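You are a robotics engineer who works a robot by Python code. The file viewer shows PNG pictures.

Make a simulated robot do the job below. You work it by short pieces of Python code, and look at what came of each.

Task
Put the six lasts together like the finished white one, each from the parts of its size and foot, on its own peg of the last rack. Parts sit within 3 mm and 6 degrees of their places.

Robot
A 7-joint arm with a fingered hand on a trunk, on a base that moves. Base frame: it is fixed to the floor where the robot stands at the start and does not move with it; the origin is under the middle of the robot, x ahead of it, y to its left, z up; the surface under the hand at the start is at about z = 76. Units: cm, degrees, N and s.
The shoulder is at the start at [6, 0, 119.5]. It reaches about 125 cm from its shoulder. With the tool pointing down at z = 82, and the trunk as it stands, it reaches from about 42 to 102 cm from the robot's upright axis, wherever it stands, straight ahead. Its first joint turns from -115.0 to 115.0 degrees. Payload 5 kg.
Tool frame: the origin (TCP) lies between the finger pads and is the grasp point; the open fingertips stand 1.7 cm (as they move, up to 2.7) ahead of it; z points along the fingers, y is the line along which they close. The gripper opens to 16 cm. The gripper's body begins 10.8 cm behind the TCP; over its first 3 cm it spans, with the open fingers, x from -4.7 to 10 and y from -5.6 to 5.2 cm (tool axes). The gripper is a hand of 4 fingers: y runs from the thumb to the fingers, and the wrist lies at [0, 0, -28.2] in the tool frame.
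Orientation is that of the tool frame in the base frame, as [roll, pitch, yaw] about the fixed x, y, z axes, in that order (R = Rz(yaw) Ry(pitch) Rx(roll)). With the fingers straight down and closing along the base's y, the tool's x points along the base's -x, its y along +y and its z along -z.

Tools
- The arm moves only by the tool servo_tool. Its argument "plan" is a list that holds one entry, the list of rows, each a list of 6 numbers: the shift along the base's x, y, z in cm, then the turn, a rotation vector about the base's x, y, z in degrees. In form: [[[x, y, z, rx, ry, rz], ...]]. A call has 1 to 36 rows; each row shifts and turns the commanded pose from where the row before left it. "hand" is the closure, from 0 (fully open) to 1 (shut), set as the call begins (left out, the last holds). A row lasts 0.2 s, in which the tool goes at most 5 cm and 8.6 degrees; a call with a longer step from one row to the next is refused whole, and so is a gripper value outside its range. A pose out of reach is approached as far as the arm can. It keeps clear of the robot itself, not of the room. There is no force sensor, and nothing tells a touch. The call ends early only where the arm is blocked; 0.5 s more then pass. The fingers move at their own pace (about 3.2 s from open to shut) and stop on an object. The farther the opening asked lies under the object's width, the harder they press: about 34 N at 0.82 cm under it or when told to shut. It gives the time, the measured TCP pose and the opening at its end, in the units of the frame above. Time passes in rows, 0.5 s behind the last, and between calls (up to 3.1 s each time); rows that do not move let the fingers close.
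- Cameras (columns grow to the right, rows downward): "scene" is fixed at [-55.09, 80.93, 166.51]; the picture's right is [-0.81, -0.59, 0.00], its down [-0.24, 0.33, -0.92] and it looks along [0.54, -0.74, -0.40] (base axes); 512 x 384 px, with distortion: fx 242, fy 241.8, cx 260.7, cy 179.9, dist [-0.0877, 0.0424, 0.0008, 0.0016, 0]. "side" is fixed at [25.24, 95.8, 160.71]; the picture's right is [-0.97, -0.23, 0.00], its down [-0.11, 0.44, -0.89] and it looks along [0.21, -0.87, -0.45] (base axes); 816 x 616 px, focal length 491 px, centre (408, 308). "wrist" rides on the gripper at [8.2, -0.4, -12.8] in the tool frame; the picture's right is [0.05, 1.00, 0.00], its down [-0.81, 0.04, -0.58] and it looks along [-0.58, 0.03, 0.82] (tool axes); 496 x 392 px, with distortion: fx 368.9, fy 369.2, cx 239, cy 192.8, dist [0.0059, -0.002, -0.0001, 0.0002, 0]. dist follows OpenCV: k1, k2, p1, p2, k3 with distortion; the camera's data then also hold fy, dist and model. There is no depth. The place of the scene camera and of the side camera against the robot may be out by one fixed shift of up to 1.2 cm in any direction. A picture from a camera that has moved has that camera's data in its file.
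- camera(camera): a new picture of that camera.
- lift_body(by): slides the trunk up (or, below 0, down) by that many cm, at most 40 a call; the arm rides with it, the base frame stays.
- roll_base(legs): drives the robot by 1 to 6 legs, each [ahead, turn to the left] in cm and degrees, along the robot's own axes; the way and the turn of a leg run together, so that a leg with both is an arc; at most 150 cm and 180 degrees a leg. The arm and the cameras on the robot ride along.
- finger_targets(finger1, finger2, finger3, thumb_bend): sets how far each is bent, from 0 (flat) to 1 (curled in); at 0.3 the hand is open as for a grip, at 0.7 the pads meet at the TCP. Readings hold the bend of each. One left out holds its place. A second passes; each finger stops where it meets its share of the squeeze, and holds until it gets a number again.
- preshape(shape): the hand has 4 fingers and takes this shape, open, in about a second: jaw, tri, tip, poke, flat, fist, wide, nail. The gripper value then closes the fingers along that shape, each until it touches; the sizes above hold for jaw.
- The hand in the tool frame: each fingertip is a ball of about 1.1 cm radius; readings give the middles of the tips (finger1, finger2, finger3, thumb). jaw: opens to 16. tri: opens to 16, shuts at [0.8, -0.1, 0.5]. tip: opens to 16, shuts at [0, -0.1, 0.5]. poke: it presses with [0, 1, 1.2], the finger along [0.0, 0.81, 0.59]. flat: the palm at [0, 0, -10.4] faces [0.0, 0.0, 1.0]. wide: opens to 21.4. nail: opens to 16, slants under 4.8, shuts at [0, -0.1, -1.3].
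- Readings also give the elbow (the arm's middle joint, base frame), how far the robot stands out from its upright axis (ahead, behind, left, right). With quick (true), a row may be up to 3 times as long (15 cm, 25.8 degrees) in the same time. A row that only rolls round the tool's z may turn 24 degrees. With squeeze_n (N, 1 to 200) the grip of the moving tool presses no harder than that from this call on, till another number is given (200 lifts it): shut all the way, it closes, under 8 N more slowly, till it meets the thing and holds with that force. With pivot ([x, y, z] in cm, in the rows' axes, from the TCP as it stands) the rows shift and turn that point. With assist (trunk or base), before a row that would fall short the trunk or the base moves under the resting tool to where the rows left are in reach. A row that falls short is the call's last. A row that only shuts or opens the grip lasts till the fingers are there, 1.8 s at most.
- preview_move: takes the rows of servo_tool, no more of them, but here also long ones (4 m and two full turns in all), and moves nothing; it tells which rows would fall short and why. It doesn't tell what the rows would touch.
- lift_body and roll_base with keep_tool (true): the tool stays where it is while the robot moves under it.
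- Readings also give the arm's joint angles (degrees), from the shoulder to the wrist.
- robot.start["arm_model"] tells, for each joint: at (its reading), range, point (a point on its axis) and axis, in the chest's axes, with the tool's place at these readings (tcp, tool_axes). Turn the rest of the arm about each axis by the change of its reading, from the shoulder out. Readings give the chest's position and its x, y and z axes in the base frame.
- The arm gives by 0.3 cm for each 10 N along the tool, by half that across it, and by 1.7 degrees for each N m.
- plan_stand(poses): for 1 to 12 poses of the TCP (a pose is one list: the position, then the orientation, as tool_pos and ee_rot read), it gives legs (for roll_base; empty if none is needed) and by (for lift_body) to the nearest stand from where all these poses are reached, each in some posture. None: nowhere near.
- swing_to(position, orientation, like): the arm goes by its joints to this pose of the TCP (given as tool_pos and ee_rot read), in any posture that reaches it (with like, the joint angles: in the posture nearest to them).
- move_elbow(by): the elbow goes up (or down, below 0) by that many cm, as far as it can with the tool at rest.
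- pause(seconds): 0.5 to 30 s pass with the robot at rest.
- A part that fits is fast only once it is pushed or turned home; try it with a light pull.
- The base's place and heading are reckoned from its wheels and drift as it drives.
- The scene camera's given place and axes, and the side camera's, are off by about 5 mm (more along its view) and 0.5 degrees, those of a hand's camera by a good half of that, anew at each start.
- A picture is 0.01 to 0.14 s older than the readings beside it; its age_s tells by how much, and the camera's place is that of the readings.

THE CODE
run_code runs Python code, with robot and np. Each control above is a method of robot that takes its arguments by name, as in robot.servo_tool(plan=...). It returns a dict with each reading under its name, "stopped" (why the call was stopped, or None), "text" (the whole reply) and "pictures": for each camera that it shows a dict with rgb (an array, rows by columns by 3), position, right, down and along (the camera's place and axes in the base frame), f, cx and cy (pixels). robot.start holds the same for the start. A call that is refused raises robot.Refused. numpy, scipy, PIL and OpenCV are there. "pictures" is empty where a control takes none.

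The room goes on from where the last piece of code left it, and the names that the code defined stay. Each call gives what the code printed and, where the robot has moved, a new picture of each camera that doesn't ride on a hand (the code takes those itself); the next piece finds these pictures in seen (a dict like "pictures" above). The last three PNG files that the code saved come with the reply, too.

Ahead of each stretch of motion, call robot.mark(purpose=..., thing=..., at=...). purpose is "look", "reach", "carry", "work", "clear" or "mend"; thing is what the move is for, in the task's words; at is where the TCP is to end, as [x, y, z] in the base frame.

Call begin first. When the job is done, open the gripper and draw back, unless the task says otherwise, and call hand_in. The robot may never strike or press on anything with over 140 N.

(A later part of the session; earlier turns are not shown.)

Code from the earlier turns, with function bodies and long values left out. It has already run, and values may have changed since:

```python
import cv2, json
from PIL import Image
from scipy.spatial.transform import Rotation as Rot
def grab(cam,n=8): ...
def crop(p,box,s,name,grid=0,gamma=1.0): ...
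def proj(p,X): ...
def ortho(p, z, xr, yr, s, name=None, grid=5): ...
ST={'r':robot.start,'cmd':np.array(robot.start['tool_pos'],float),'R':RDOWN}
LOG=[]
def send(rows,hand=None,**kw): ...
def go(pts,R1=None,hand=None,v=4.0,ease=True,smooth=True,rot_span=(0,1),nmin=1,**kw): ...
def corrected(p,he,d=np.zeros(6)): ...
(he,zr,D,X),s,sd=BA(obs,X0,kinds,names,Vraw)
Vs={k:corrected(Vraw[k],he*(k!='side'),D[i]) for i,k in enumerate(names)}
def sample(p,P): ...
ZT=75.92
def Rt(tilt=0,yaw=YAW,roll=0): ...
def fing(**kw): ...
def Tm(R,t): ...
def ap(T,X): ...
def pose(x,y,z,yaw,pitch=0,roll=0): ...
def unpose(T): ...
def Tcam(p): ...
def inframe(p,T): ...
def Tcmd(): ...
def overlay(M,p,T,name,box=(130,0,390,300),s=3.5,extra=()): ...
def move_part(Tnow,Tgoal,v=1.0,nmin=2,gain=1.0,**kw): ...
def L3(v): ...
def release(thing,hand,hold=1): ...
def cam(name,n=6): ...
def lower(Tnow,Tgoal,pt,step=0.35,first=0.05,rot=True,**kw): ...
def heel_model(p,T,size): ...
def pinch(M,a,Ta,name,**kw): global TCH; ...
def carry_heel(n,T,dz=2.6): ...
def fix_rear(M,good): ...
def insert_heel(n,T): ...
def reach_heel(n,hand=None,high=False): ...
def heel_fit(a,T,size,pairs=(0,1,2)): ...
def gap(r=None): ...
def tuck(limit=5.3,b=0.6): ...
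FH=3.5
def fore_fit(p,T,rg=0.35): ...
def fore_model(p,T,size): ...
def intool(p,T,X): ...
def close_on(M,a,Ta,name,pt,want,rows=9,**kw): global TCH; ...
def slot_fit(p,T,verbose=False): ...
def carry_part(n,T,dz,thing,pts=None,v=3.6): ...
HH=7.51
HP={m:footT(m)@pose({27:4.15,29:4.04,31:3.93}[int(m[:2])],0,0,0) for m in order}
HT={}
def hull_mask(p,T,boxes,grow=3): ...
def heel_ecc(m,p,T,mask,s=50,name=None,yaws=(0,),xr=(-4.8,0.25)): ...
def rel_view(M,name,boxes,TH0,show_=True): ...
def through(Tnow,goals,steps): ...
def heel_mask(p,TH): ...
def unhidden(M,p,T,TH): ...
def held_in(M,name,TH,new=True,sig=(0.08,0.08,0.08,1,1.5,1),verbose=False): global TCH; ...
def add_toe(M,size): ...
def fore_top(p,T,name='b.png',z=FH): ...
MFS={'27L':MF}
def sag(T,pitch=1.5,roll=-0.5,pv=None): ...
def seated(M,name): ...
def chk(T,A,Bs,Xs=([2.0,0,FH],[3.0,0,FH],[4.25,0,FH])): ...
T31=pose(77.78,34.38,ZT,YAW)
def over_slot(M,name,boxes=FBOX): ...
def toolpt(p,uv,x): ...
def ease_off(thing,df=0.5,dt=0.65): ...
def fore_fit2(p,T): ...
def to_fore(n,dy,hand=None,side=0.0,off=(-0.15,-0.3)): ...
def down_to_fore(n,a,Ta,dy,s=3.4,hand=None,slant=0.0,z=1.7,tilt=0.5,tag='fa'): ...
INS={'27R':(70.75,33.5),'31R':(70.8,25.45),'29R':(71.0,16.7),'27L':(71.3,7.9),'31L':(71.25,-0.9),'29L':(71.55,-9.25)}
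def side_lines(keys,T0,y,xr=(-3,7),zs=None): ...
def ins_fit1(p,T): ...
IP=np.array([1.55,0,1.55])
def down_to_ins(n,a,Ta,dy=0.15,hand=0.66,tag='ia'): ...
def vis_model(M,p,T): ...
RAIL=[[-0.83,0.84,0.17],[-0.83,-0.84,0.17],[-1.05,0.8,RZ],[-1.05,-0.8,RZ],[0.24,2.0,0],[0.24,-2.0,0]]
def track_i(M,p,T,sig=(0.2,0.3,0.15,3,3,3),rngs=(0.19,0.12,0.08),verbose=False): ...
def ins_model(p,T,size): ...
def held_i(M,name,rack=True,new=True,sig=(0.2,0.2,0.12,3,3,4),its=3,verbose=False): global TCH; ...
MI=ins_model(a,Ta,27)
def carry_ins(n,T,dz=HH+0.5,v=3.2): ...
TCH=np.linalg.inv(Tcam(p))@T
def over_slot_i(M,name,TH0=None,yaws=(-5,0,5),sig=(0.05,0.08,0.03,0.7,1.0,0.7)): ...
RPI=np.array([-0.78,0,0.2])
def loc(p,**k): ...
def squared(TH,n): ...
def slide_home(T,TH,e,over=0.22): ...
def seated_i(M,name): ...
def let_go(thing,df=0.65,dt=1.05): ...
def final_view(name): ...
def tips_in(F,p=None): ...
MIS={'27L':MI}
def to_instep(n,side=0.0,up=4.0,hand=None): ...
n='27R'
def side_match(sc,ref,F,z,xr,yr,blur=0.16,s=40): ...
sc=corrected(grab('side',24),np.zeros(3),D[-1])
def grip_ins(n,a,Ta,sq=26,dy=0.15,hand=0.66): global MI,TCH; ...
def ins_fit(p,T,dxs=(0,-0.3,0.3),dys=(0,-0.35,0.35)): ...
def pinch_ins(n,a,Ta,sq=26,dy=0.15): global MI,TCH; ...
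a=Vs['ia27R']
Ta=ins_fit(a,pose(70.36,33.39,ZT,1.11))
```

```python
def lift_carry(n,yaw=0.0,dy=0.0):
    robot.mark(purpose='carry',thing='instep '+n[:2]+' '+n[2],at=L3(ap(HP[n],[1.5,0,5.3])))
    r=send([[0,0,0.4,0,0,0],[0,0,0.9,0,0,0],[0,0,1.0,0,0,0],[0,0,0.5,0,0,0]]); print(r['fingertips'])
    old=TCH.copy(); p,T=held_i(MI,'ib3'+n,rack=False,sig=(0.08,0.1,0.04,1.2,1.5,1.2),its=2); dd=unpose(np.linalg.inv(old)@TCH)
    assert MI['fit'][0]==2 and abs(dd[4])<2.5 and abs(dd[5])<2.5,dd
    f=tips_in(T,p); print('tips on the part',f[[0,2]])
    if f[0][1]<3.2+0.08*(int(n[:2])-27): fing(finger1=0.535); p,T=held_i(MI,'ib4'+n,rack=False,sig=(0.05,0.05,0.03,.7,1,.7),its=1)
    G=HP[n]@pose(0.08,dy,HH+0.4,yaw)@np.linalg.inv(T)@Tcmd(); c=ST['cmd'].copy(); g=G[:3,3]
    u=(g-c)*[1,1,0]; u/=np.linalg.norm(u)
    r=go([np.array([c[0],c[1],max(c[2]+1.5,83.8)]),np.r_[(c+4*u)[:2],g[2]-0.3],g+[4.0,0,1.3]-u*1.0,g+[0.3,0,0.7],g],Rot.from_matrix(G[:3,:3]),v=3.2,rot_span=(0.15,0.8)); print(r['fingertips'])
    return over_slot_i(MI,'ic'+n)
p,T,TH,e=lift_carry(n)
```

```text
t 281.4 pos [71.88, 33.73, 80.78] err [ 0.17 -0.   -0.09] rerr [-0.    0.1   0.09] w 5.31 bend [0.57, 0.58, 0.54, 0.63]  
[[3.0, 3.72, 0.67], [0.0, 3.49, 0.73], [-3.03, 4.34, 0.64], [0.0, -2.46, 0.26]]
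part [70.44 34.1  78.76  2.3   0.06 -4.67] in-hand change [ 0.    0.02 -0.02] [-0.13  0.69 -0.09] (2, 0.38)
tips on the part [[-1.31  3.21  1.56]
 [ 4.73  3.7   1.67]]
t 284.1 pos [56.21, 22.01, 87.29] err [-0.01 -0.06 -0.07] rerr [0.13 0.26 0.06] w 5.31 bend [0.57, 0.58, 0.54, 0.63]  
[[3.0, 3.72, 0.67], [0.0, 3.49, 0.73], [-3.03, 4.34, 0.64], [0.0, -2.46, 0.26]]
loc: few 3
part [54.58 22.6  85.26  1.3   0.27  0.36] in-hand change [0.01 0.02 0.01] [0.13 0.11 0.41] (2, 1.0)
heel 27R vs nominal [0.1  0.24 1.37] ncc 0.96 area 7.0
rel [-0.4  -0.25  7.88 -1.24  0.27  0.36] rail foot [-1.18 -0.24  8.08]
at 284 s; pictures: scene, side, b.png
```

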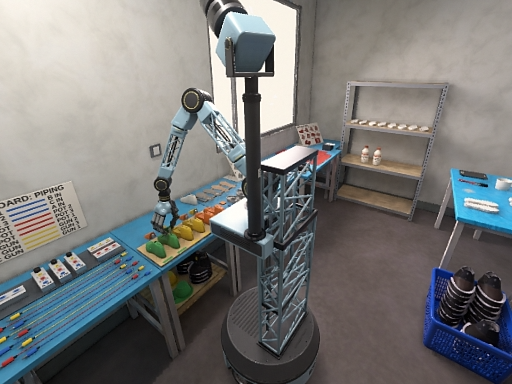

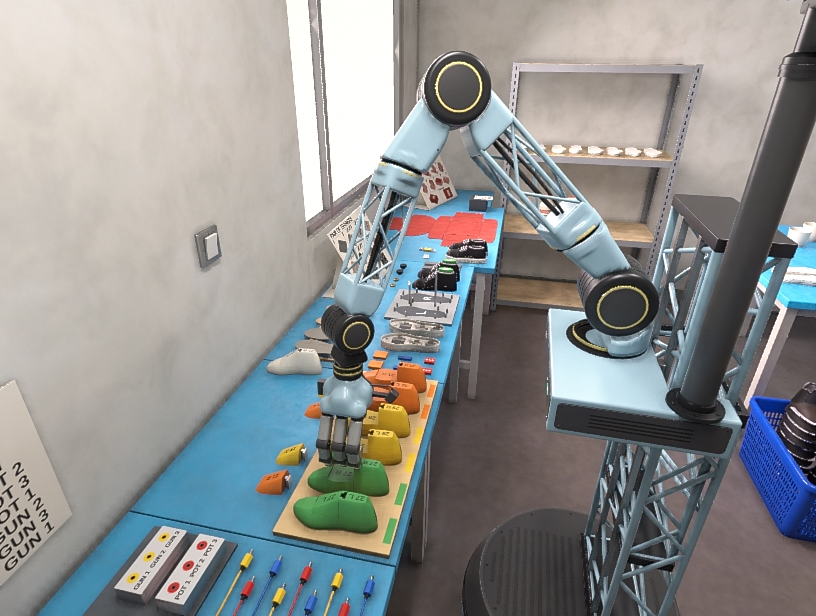

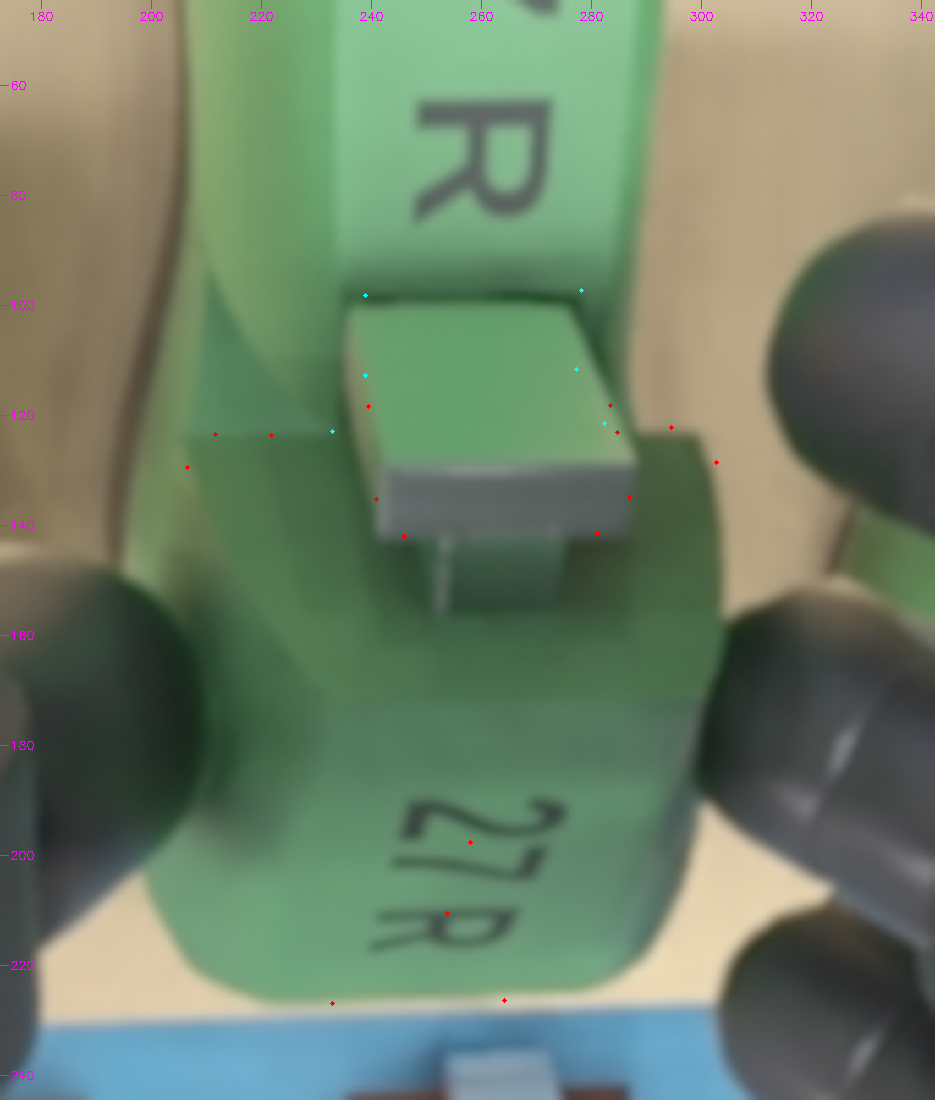

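```python
def enter(T,TH,e,thing,yaw=0.0,aim=(-0.02,-0.05)):
    robot.mark(purpose='work',thing=thing,at=L3(ST['cmd']-[0,0,e[2]-3.36]))
    Y=pose(-0.78,0,0,yaw)@pose(0.78,0,0,0)
    if max(abs(e[0]-aim[0]),abs(e[1]-aim[1]))>0.17 or abs(e[3]-yaw)>1.3 or abs(e[4])>1.5 or abs(e[5])>1.5:
        move_part(T,TH@pose(aim[0],aim[1],HH+0.1,0)@Y,v=0.5)
        p,T,TH,e=over_slot_i(MI,'id'+n,TH,(0,))
        assert max(abs(e[0]-aim[0]),abs(e[1]-aim[1]))<0.25,e
    lower(T,TH@pose(aim[0],aim[1],HH-1.05,0)@Y,RPI,step=0.29,first=0.03,rot=False)
    return over_slot_i(MI,'ie'+n,TH,(0,),sig=(0.1,0.1,0.08,1.5,3,1.5))
p,T,TH,e=enter(T,TH,e,'instep 27 R')
```

```text
t 285.1 pos [56.66, 22.29, 86.91] err [ 0.07 -0.05 -0.2 ] rerr [-0.02  0.04  0.01] w 5.31 bend [0.57, 0.58, 0.54, 0.63]  
loc: few 3
part [54.89 22.77 84.97  2.57 -0.11 -0.6 ] in-hand change [-0.02 -0.01  0.01] [ 0.06  0.2  -0.45] (2, 0.56)
heel 27R vs nominal [0.05 0.14 1.27] ncc 0.95 area 6.8
rel [-0.02  0.    7.59  0.13 -0.11 -0.6 ] rail foot [-0.8   0.    7.79]
shift [ 0.01 -0.05 -1.13] turn [0. 0. 0.]
t 286.5 pos [56.59, 22.19, 86.04] err [-0.01 -0.1   0.06] rerr [-0.02  0.04  0.01] w 5.31 bend [0.57, 0.58, 0.54, 0.63]  
loc 9 [-0.    0.25  0.02  0.09 -0.01  0.13] rms px 0.80
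loc rejected
part [55.   22.84 83.98  2.53  0.53 -0.07] in-hand change [-0.    0.01  0.01] [0.11 0.67 0.43] (2, 0.52)
heel 27R vs nominal [0.13 0.15 0.99] ncc 0.97 area 6.4
rel [ 0.    0.06  6.6   0.36  0.53 -0.07] rail foot [-0.78  0.05  6.8 ]
at 287 s; pictures: scene, side, b.png
```

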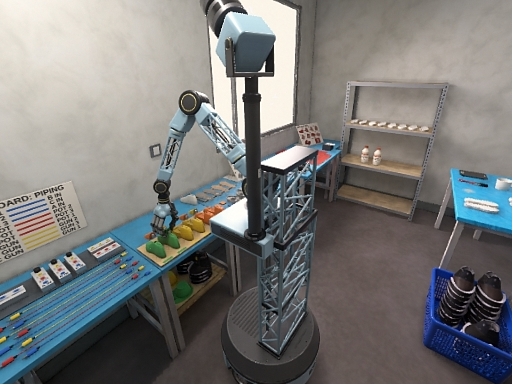

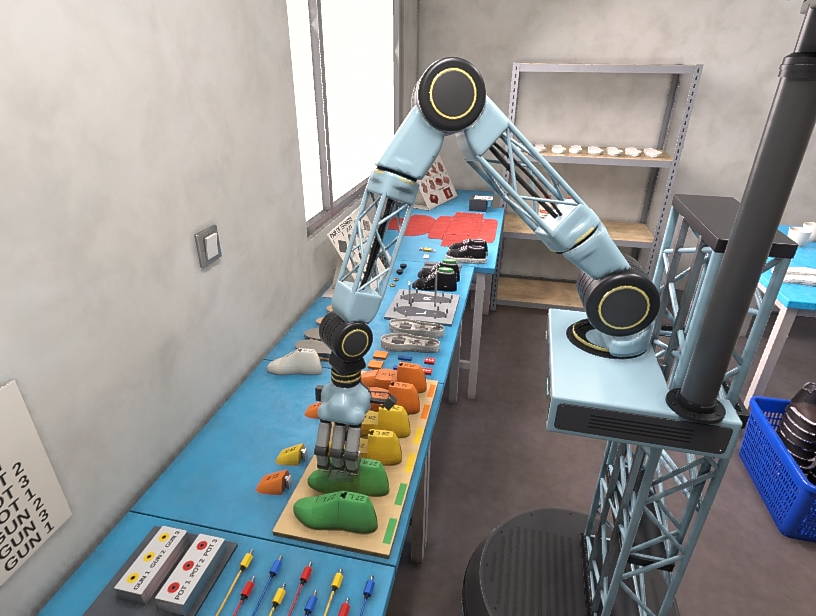

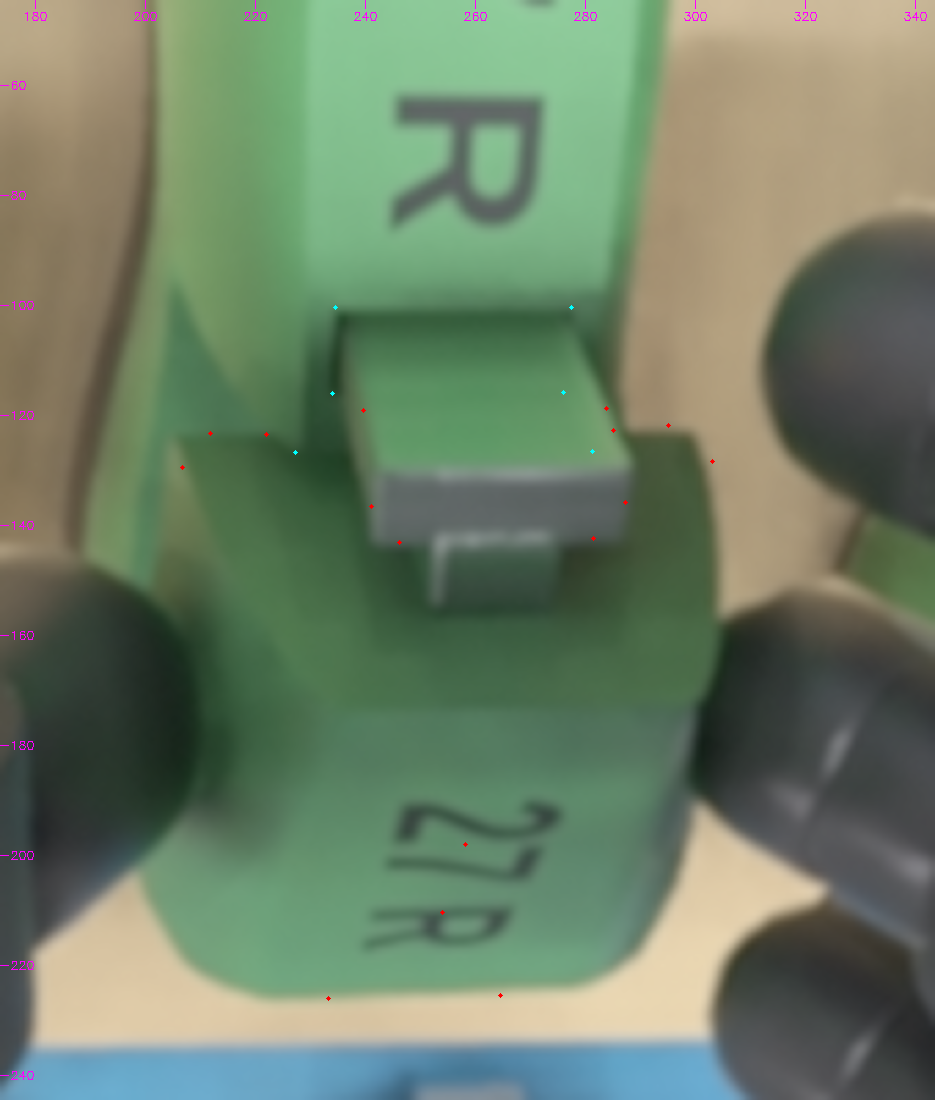

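```python
def slide_home(T,TH,e,yaw=0.0,over=0.2,x=-0.06,y=None):
    y=0.5*e[1] if y is None else y; Y=pose(-0.78,0,0,yaw)@pose(0.78,0,0,0)
    return through(T,[TH@pose(x,y,5.0,0)@Y,TH@pose(x,y,3.75,0)@Y,TH@pose(x,y,3.36-over,0)@Y],[3,3,2])
def final_view(name,z=3.36):
    p=loc(cam(name)); Vs[name]=p
    TH=heel_ecc(n,p,HP[n],np.zeros((392,496),np.uint8),yaws=(-3,0,3),xr=(-4.8,-1.0))
    u=proj(p,ap(TH,[0,0,5.3])); x0=int(u[0]-100); Ti=TH@pose(-0.02,0,z,0)
    M2=dict(MI); M2['edges']=[e for e in MI['edges'] if e[0][0]>1]
    overlay(M2,p,Ti,'b.png',box=(x0,90,x0+200,300),s=5,extra=ap(TH,[[-1.12,.84,HH],[-1.12,-.84,HH],[0,1.1,HH],[0,-1.1,HH]]))
    print('part by hand',unpose(np.linalg.inv(TH)@Tcam(p)@TCH)); return p,TH
slide_home(T,TH,e,yaw=-0.3)
p,TH=final_view('if'+n)
```

```text
t 288.4 pos [56.63, 22.42, 82.56] err [0.11 0.19 0.  ] rerr [0.3  0.17 0.28] w 5.31 bend [0.57, 0.58, 0.54, 0.63]  
loc 7 [ 0.01 -0.    0.01  0.02 -0.02 -0.02] rms px 0.09
heel 27R vs nominal [0.29 0.09 0.75] ncc 0.94 area 7.6
part by hand [-0.05  0.1   3.26  0.36  0.2   0.27]
at 288 s; pictures: scene, side, b.png
```

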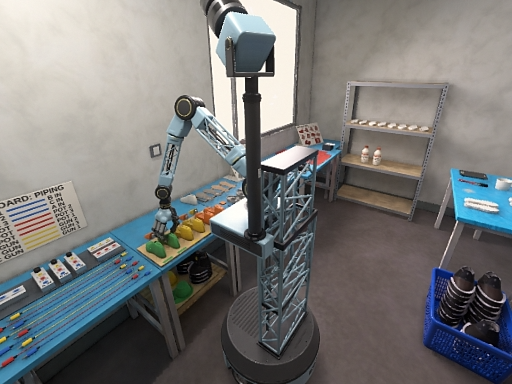

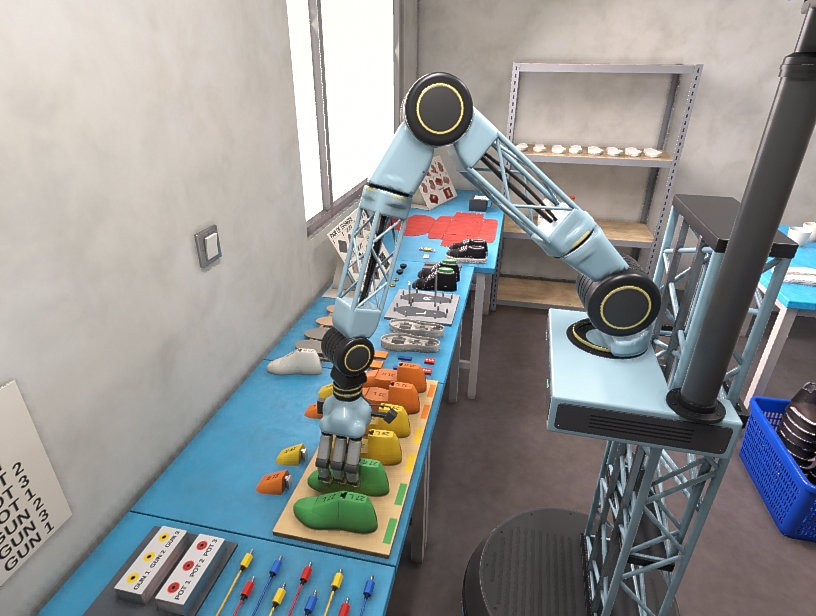

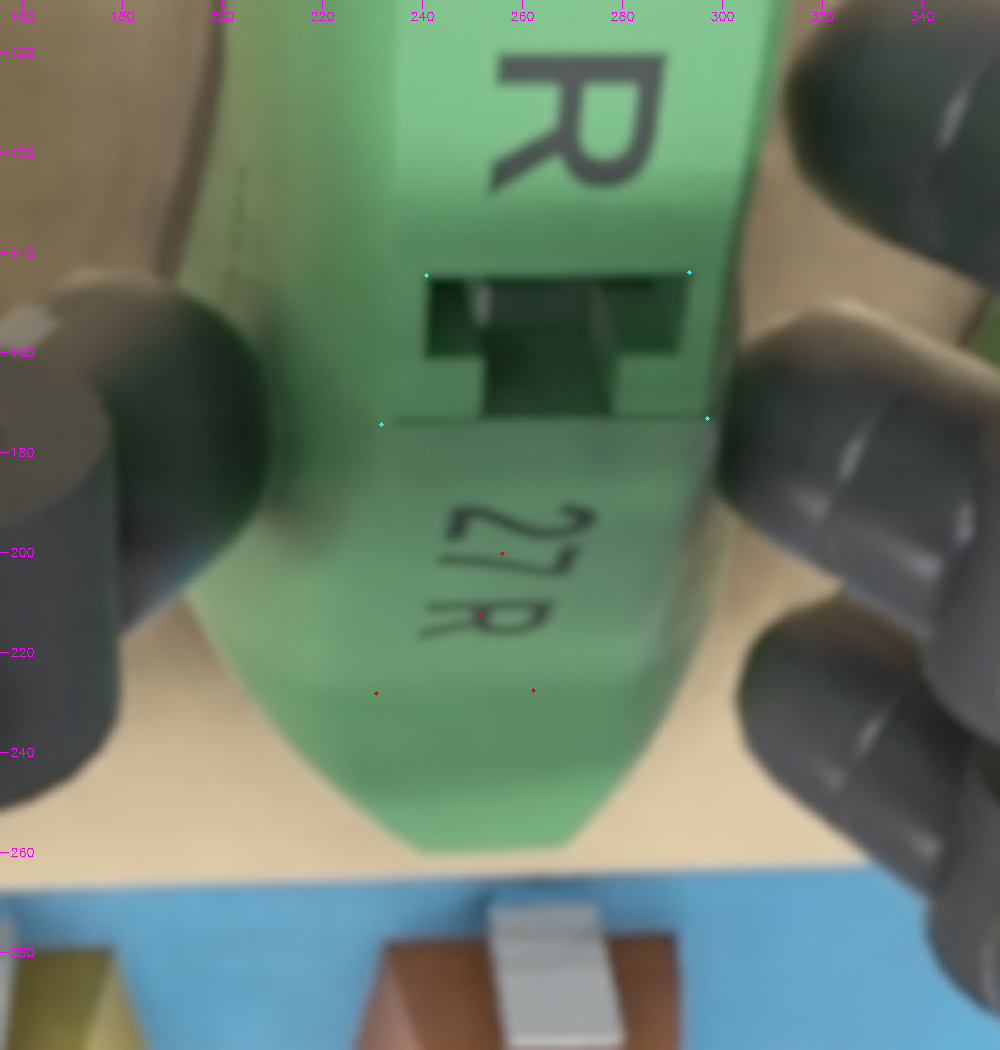

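```python
r=let_go('instep 27 R',0.7,1.1)
p,TH=final_view('relI'+n)
def toe_ortho(p,name='c.png'):
    p0=Vs['relF'+n]
    Image.fromarray(np.hstack([ortho(inframe(pp,HP[n]),2.3,(2,12),(-4.5,4.5),50,None,grid=1) for pp in (p0,p)])).save(name)
toe_ortho(p)
```

```text
t 289.5 pos [56.69, 22.34, 82.41] rot [175.4, 1.1, -179.3] w 7.12 bend [0.53, 0.54, 0.54, 0.57] tips [[3.07, 4.39, 0.66], [0.01, 4.32, 0.68], [-3.03, 4.34, 0.64], [0.0, -3.73, 0.4]] 
loc 8 [-0.01 -0.   -0.01  0.02  0.01 -0.02] rms px 0.12
heel 27R vs nominal [0.16 0.16 0.64] ncc 0.94 area 7.6
part by hand [0.07 0.12 3.12 0.32 0.21 0.16]
at 290 s; pictures: scene, side, b.png, c.png
```

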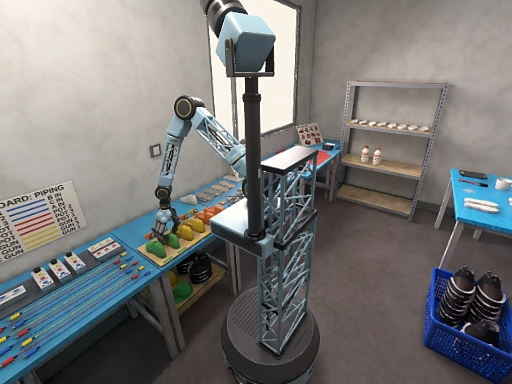

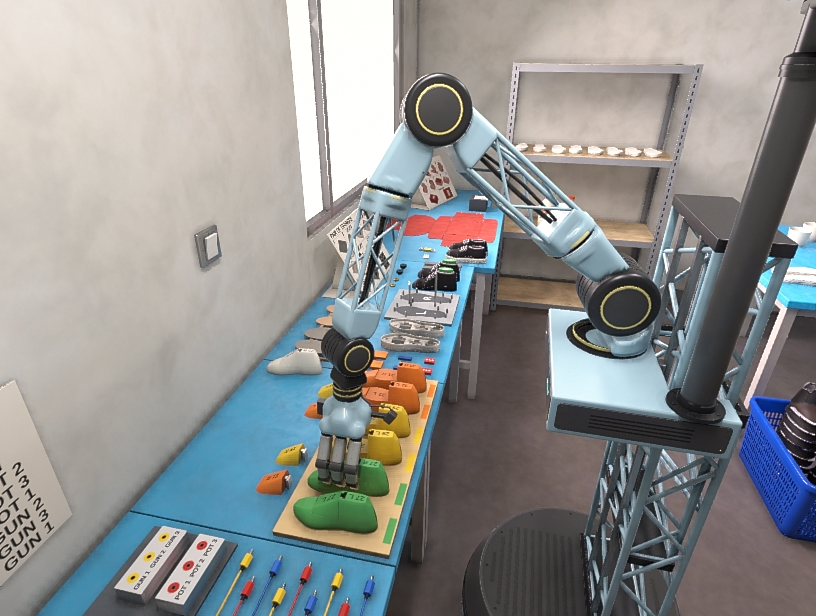

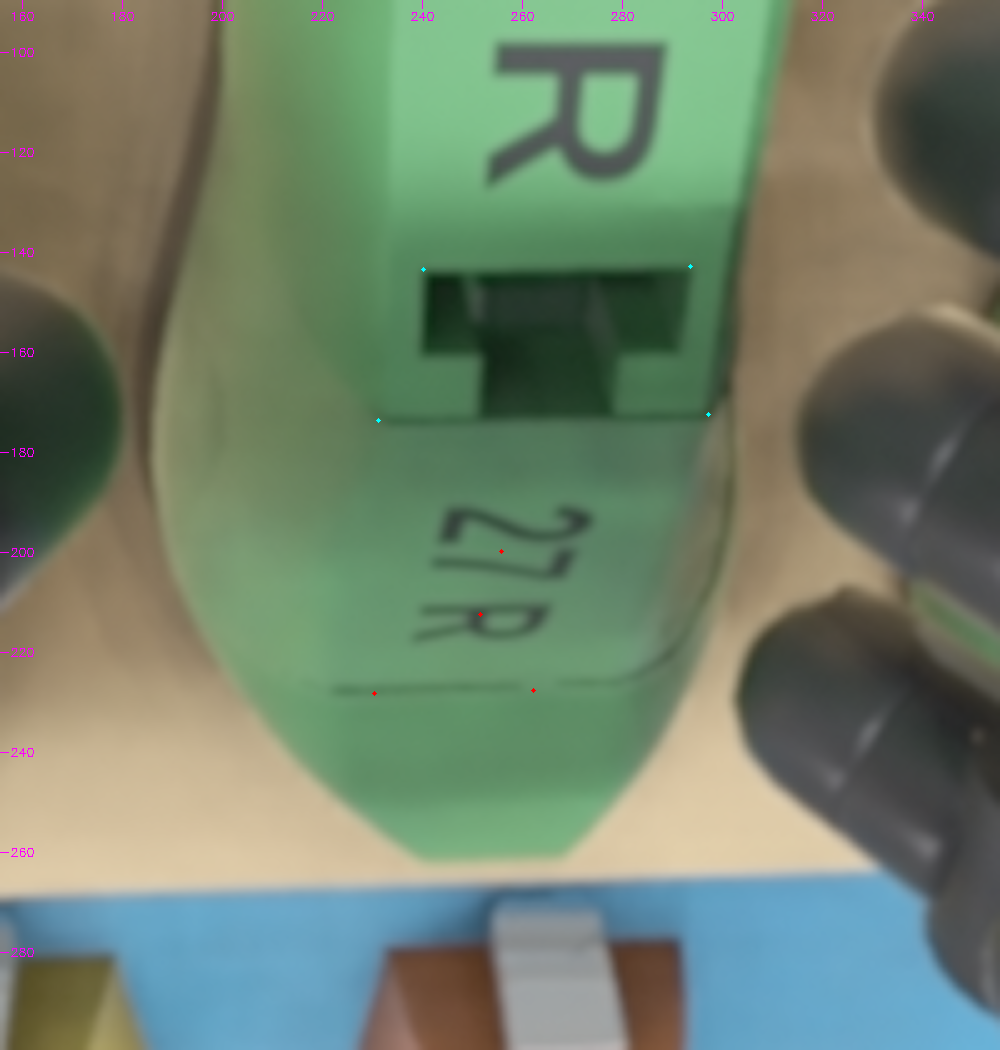

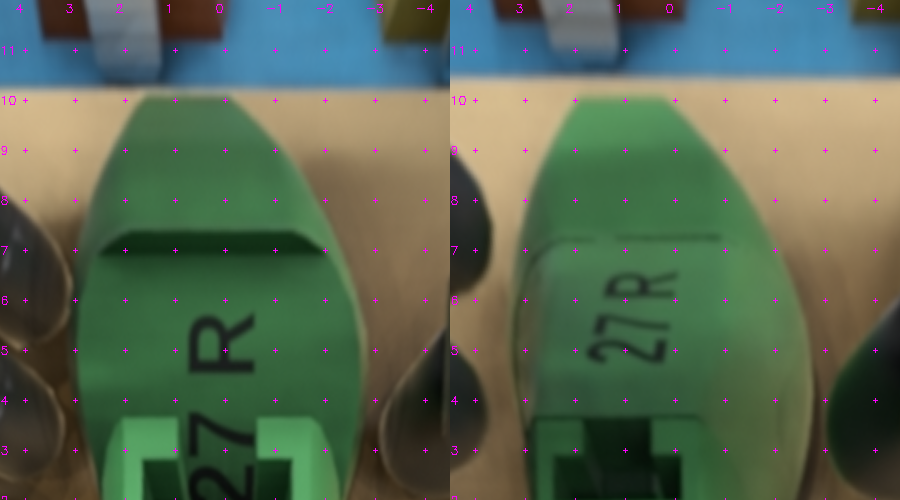

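```python
import inspect
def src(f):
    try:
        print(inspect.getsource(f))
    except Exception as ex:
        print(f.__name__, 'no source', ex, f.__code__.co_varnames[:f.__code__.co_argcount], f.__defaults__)
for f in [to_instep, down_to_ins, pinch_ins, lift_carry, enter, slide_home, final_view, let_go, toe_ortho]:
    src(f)
print(ST)
```

```text
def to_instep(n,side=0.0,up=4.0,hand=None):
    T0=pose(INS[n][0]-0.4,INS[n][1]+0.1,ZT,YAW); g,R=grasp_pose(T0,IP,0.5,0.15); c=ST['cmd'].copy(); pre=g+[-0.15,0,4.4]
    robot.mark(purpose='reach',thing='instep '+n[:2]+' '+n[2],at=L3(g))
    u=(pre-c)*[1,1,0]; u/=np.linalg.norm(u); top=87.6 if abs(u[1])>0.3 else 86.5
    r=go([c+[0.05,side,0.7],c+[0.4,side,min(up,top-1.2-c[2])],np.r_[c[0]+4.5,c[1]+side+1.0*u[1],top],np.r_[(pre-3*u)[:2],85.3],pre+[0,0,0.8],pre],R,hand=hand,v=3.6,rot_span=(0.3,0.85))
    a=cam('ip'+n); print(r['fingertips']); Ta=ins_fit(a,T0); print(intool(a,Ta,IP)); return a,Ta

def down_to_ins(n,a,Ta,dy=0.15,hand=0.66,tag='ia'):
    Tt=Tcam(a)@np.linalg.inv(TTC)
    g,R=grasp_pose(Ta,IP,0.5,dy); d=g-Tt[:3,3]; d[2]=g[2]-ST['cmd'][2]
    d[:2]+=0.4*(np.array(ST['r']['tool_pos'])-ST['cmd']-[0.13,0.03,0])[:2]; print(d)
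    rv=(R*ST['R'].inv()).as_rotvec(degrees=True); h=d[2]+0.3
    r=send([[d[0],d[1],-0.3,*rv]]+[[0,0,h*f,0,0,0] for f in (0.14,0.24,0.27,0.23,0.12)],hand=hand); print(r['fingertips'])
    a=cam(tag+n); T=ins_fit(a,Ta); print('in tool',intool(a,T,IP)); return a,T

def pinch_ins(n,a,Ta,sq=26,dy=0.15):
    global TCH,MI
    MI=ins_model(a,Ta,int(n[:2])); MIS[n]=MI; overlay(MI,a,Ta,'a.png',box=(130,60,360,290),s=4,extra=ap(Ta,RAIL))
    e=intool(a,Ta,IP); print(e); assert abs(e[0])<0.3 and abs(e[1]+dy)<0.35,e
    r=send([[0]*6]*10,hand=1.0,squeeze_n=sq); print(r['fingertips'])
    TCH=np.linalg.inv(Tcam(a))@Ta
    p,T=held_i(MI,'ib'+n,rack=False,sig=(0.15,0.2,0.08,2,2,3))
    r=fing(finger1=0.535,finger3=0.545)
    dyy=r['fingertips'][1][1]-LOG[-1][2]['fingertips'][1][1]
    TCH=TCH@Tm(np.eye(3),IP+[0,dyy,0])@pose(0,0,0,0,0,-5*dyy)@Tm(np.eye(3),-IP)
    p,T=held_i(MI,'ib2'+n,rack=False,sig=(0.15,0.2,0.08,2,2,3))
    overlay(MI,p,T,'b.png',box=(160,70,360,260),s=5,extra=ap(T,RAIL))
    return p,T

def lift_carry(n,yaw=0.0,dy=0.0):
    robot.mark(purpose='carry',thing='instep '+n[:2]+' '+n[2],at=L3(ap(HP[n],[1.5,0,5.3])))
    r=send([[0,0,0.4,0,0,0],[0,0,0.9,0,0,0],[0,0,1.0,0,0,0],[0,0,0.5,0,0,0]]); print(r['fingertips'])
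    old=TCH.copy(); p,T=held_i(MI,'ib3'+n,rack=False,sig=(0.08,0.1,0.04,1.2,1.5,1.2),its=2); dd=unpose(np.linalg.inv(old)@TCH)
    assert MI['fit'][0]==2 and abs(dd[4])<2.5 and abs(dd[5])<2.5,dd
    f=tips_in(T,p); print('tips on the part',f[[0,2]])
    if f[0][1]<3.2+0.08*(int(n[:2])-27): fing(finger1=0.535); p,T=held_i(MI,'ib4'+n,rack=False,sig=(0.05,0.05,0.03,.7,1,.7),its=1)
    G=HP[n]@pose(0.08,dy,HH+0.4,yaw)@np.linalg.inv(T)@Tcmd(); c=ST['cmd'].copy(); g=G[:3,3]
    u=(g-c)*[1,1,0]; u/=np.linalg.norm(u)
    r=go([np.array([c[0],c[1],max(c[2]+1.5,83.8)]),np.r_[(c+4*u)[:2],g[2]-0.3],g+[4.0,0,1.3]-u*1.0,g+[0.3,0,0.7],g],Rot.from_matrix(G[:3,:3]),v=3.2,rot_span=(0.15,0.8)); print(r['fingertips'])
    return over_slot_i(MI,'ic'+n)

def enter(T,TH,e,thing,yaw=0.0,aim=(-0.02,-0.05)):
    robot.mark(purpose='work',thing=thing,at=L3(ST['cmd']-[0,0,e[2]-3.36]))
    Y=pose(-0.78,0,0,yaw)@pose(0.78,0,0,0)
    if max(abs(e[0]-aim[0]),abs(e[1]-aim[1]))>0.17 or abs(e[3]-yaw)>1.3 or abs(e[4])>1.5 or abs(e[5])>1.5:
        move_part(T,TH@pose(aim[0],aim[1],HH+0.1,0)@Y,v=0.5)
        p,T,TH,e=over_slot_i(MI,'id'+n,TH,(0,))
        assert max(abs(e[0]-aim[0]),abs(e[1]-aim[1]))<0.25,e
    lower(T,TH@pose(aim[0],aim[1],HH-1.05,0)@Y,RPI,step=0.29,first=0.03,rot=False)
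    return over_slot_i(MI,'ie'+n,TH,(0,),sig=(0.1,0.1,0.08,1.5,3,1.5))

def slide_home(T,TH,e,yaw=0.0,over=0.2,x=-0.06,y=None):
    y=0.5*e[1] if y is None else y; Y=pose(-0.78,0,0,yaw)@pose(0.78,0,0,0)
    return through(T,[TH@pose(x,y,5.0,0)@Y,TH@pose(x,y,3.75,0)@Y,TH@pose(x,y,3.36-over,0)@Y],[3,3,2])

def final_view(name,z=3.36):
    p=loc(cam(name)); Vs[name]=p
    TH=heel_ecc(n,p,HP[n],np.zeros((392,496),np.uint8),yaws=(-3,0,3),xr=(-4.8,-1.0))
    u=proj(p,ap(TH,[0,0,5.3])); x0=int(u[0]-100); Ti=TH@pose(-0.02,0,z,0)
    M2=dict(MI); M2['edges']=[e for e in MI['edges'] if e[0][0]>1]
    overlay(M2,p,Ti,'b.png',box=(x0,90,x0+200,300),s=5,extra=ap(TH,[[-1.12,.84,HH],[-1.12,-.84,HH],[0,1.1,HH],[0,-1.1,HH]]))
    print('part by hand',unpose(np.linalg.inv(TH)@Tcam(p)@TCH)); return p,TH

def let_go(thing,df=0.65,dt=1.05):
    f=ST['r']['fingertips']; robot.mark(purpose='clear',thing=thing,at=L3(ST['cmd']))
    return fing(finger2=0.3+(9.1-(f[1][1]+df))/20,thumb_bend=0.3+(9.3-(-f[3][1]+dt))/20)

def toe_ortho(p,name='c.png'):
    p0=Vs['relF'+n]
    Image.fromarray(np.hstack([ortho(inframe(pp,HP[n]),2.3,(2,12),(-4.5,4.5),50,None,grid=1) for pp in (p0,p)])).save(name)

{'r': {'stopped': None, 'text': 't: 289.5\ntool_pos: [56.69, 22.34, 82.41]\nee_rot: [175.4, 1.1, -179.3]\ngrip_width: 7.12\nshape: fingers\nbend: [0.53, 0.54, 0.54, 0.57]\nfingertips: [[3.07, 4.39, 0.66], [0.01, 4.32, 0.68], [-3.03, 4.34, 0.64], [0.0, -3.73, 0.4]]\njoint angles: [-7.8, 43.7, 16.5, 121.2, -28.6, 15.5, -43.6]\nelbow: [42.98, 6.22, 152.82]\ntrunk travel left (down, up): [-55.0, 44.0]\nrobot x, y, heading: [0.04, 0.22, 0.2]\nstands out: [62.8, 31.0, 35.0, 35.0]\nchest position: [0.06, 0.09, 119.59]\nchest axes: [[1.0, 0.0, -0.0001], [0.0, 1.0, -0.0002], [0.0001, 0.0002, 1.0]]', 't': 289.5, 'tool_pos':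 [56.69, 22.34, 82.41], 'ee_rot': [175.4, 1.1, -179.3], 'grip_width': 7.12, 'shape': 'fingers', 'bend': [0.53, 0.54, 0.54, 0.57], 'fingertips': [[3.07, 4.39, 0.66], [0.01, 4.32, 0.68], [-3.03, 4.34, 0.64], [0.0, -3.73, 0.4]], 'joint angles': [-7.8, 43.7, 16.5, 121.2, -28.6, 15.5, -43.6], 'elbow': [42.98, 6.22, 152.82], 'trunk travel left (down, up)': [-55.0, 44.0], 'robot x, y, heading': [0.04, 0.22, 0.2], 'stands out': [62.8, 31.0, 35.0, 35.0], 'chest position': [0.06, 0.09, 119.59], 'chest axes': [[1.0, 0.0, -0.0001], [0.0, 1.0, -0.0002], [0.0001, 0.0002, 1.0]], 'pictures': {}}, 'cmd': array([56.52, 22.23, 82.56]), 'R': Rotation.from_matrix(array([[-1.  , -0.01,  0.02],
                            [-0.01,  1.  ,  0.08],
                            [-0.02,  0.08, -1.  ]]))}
at 290 s; pictures: none, as the robot has not moved
```

```python
s=robot.camera(camera='side')['pictures']['side']
Image.fromarray(s['rgb']).save('a.png')
w=robot.camera(camera='wrist')['pictures']['wrist']
Image.fromarray(w['rgb']).resize((992,784),Image.LANCZOS).save('b.png')
print(INS, IP)
```

```text
{'27R': (70.75, 33.5), '31R': (70.8, 25.45), '29R': (71.0, 16.7), '27L': (71.3, 7.9), '31L': (71.25, -0.9), '29L': (71.55, -9.25)} [1.55 0.   1.55]
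at 290 s; pictures: a.png, b.png
```

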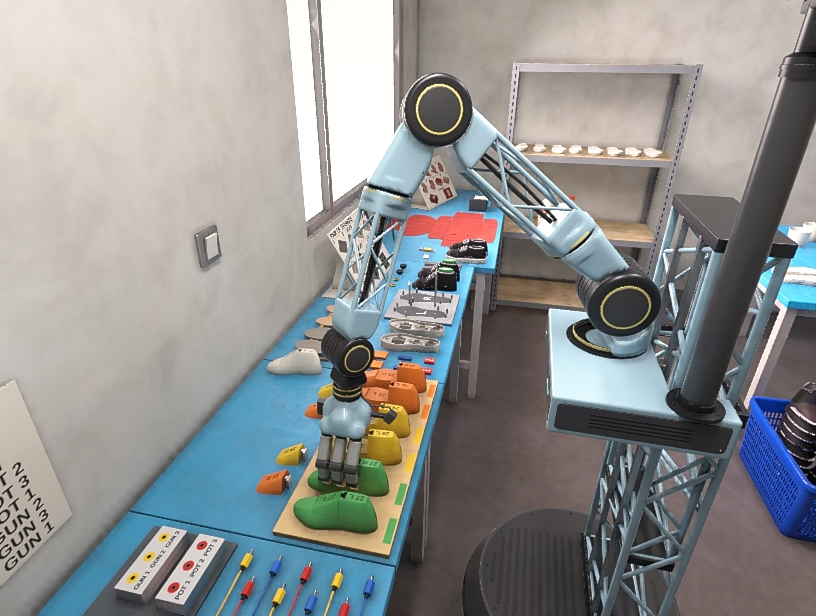

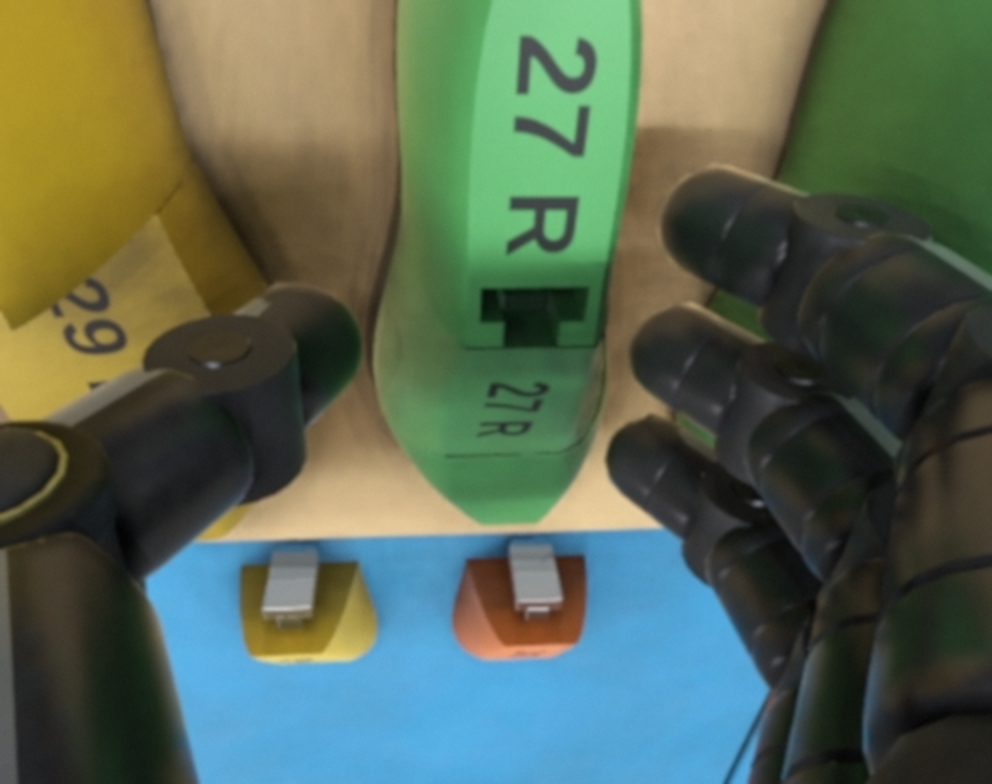

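```python
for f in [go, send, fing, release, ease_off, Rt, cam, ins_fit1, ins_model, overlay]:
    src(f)
print(tips_in(HP['27R']))
```

```text
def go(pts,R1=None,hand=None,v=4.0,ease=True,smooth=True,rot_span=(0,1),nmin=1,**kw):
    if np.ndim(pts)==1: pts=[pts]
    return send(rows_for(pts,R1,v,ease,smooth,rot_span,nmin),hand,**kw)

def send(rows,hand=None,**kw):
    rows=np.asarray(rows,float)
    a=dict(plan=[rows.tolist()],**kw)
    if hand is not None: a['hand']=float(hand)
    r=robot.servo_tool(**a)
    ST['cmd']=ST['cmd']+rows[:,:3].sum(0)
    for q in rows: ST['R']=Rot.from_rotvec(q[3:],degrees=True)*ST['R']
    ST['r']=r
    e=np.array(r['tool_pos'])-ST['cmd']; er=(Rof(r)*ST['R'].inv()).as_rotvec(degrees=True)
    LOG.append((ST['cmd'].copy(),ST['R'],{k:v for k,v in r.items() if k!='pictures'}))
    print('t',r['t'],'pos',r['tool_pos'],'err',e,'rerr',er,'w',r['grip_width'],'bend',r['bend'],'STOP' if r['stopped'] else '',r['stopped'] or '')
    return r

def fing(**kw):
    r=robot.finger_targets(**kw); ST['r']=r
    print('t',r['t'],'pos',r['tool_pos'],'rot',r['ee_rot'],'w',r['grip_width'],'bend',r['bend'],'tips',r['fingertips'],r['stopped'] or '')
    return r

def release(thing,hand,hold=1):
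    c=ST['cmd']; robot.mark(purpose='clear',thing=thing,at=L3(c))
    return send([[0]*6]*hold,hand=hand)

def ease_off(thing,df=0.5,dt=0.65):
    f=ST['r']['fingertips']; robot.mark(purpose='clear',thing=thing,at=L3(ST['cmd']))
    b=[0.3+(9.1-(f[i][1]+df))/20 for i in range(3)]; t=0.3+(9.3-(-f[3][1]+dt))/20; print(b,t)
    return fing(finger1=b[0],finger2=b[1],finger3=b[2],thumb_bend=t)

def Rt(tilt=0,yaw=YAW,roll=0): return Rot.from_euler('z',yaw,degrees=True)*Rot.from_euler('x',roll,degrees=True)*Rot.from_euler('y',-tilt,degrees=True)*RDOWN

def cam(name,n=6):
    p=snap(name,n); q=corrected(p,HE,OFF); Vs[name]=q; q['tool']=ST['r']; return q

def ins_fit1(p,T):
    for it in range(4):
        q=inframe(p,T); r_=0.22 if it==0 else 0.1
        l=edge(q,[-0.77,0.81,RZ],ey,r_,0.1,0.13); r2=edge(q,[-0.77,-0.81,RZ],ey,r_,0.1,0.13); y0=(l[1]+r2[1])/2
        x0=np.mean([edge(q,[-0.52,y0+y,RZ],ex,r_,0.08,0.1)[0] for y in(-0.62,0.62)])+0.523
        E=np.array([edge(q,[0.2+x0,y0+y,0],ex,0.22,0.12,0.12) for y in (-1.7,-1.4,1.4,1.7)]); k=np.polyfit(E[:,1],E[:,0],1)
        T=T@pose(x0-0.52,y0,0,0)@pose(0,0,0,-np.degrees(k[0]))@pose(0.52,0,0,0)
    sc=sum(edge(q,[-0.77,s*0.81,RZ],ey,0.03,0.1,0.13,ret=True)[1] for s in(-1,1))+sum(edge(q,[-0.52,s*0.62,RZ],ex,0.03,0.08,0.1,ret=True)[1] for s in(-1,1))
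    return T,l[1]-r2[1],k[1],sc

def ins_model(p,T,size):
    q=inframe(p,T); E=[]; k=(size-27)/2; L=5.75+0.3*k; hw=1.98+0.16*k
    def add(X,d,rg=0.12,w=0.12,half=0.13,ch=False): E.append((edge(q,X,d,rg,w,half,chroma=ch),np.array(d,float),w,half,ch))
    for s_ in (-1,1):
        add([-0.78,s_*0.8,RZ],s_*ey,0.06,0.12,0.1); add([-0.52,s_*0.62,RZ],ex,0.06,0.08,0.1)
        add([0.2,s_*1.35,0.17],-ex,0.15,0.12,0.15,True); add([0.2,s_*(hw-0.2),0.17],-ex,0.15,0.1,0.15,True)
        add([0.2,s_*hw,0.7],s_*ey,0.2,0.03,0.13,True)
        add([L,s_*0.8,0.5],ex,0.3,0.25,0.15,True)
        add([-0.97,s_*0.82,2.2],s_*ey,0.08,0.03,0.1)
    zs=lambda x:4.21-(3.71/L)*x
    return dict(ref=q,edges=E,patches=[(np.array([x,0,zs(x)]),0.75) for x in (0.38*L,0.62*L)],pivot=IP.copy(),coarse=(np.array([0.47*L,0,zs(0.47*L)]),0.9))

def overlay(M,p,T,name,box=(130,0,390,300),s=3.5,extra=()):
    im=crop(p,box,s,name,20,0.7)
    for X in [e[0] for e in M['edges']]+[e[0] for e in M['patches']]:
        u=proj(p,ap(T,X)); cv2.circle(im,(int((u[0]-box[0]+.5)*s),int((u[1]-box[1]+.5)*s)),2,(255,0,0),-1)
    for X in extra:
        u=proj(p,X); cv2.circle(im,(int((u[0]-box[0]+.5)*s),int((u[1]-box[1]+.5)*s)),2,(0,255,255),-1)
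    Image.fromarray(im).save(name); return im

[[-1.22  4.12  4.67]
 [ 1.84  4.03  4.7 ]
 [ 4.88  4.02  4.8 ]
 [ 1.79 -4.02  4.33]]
at 290 s; pictures: none, as the robot has not moved
```

```python
n='31R'
a,Ta=to_instep(n,side=0.05)
crop(a,(130,30,370,260),4,'a.png',20,0.7);
```

```text
t 291.8 pos [72.07, 25.51, 82.39] err [ 0.28 -0.22 -0.08] rerr [-0.1  -0.    0.23] w 7.11 bend [0.53, 0.54, 0.54, 0.58]  
[[3.07, 4.39, 0.66], [0.01, 4.32, 0.68], [-3.03, 4.34, 0.64], [0.0, -3.73, 0.4]]
instep [70.51 25.41 75.92  0.99  0.    0.  ] rail width 1.589 bottom edge 0.24 4
[ 0.03 -0.1   4.82]
at 292 s; pictures: scene, side, a.png
```

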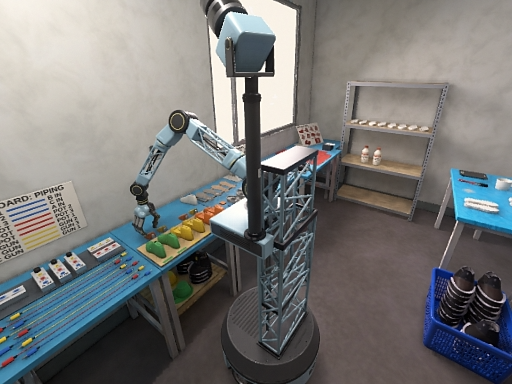

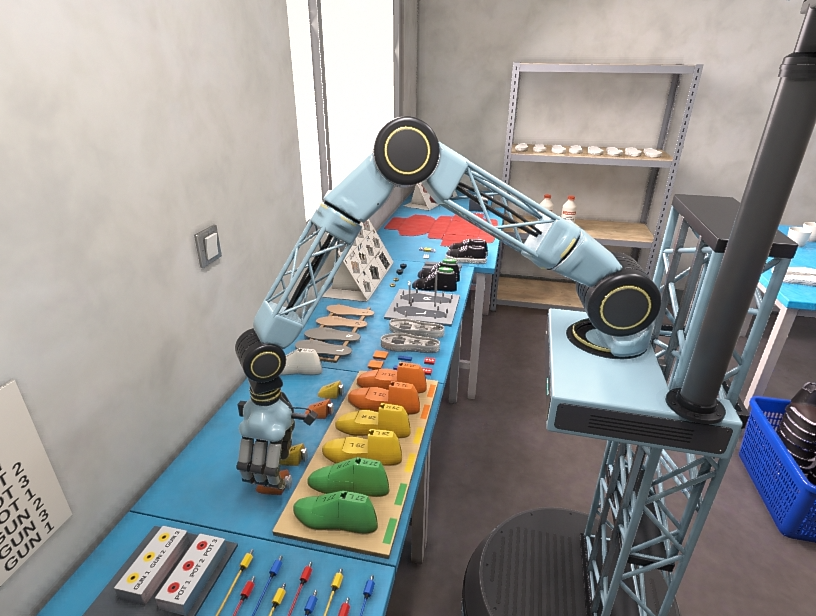

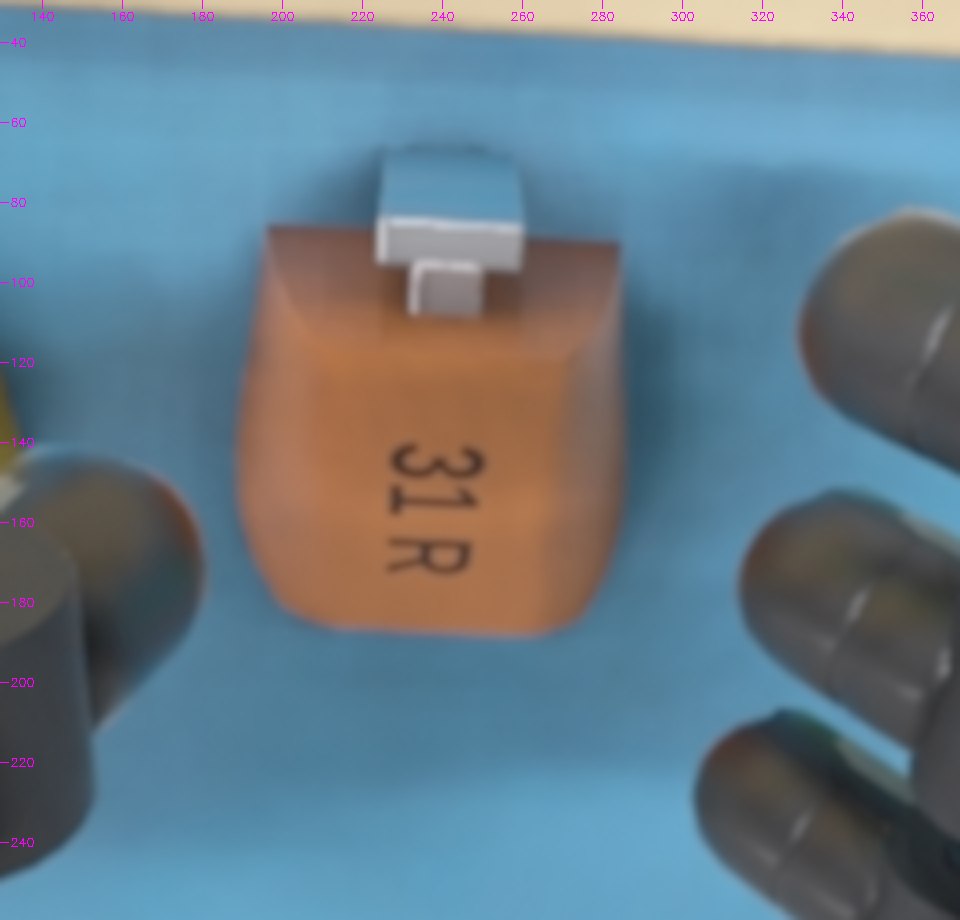

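```python
a,Ta=down_to_ins(n,a,Ta,hand=0.62)
crop(a,(130,30,370,290),4,'a.png',20,0.7);
```

```text
[ 0.06 -0.04 -4.4 ]
t 293.3 pos [72.08, 25.71, 77.95] err [ 0.23  0.02 -0.12] rerr [ 0.   -0.1   0.41] w 6.07 bend [0.55, 0.54, 0.55, 0.55]  
[[3.07, 4.03, 0.64], [-0.05, 4.07, 0.73], [-2.99, 4.11, 0.67], [0.0, -4.2, 0.45]]
Traceback (most recent call last):
  File "code169", line 1, in <module>
    a,Ta=down_to_ins(n,a,Ta,hand=0.62)
         ~~~~~~~~~~~^^^^^^^^^^^^^^^^^^
  File "code143", line 23, in down_to_ins
    a=cam(tag+n); T=ins_fit(a,Ta); print('in tool',intool(a,T,IP)); return a,T
                    ~~~~~~~^^^^^^
  File "code159", line 4, in ins_fit
    assert C2,'no fit'
           ^^
AssertionError: no fit
at 293 s; pictures: scene, side
```

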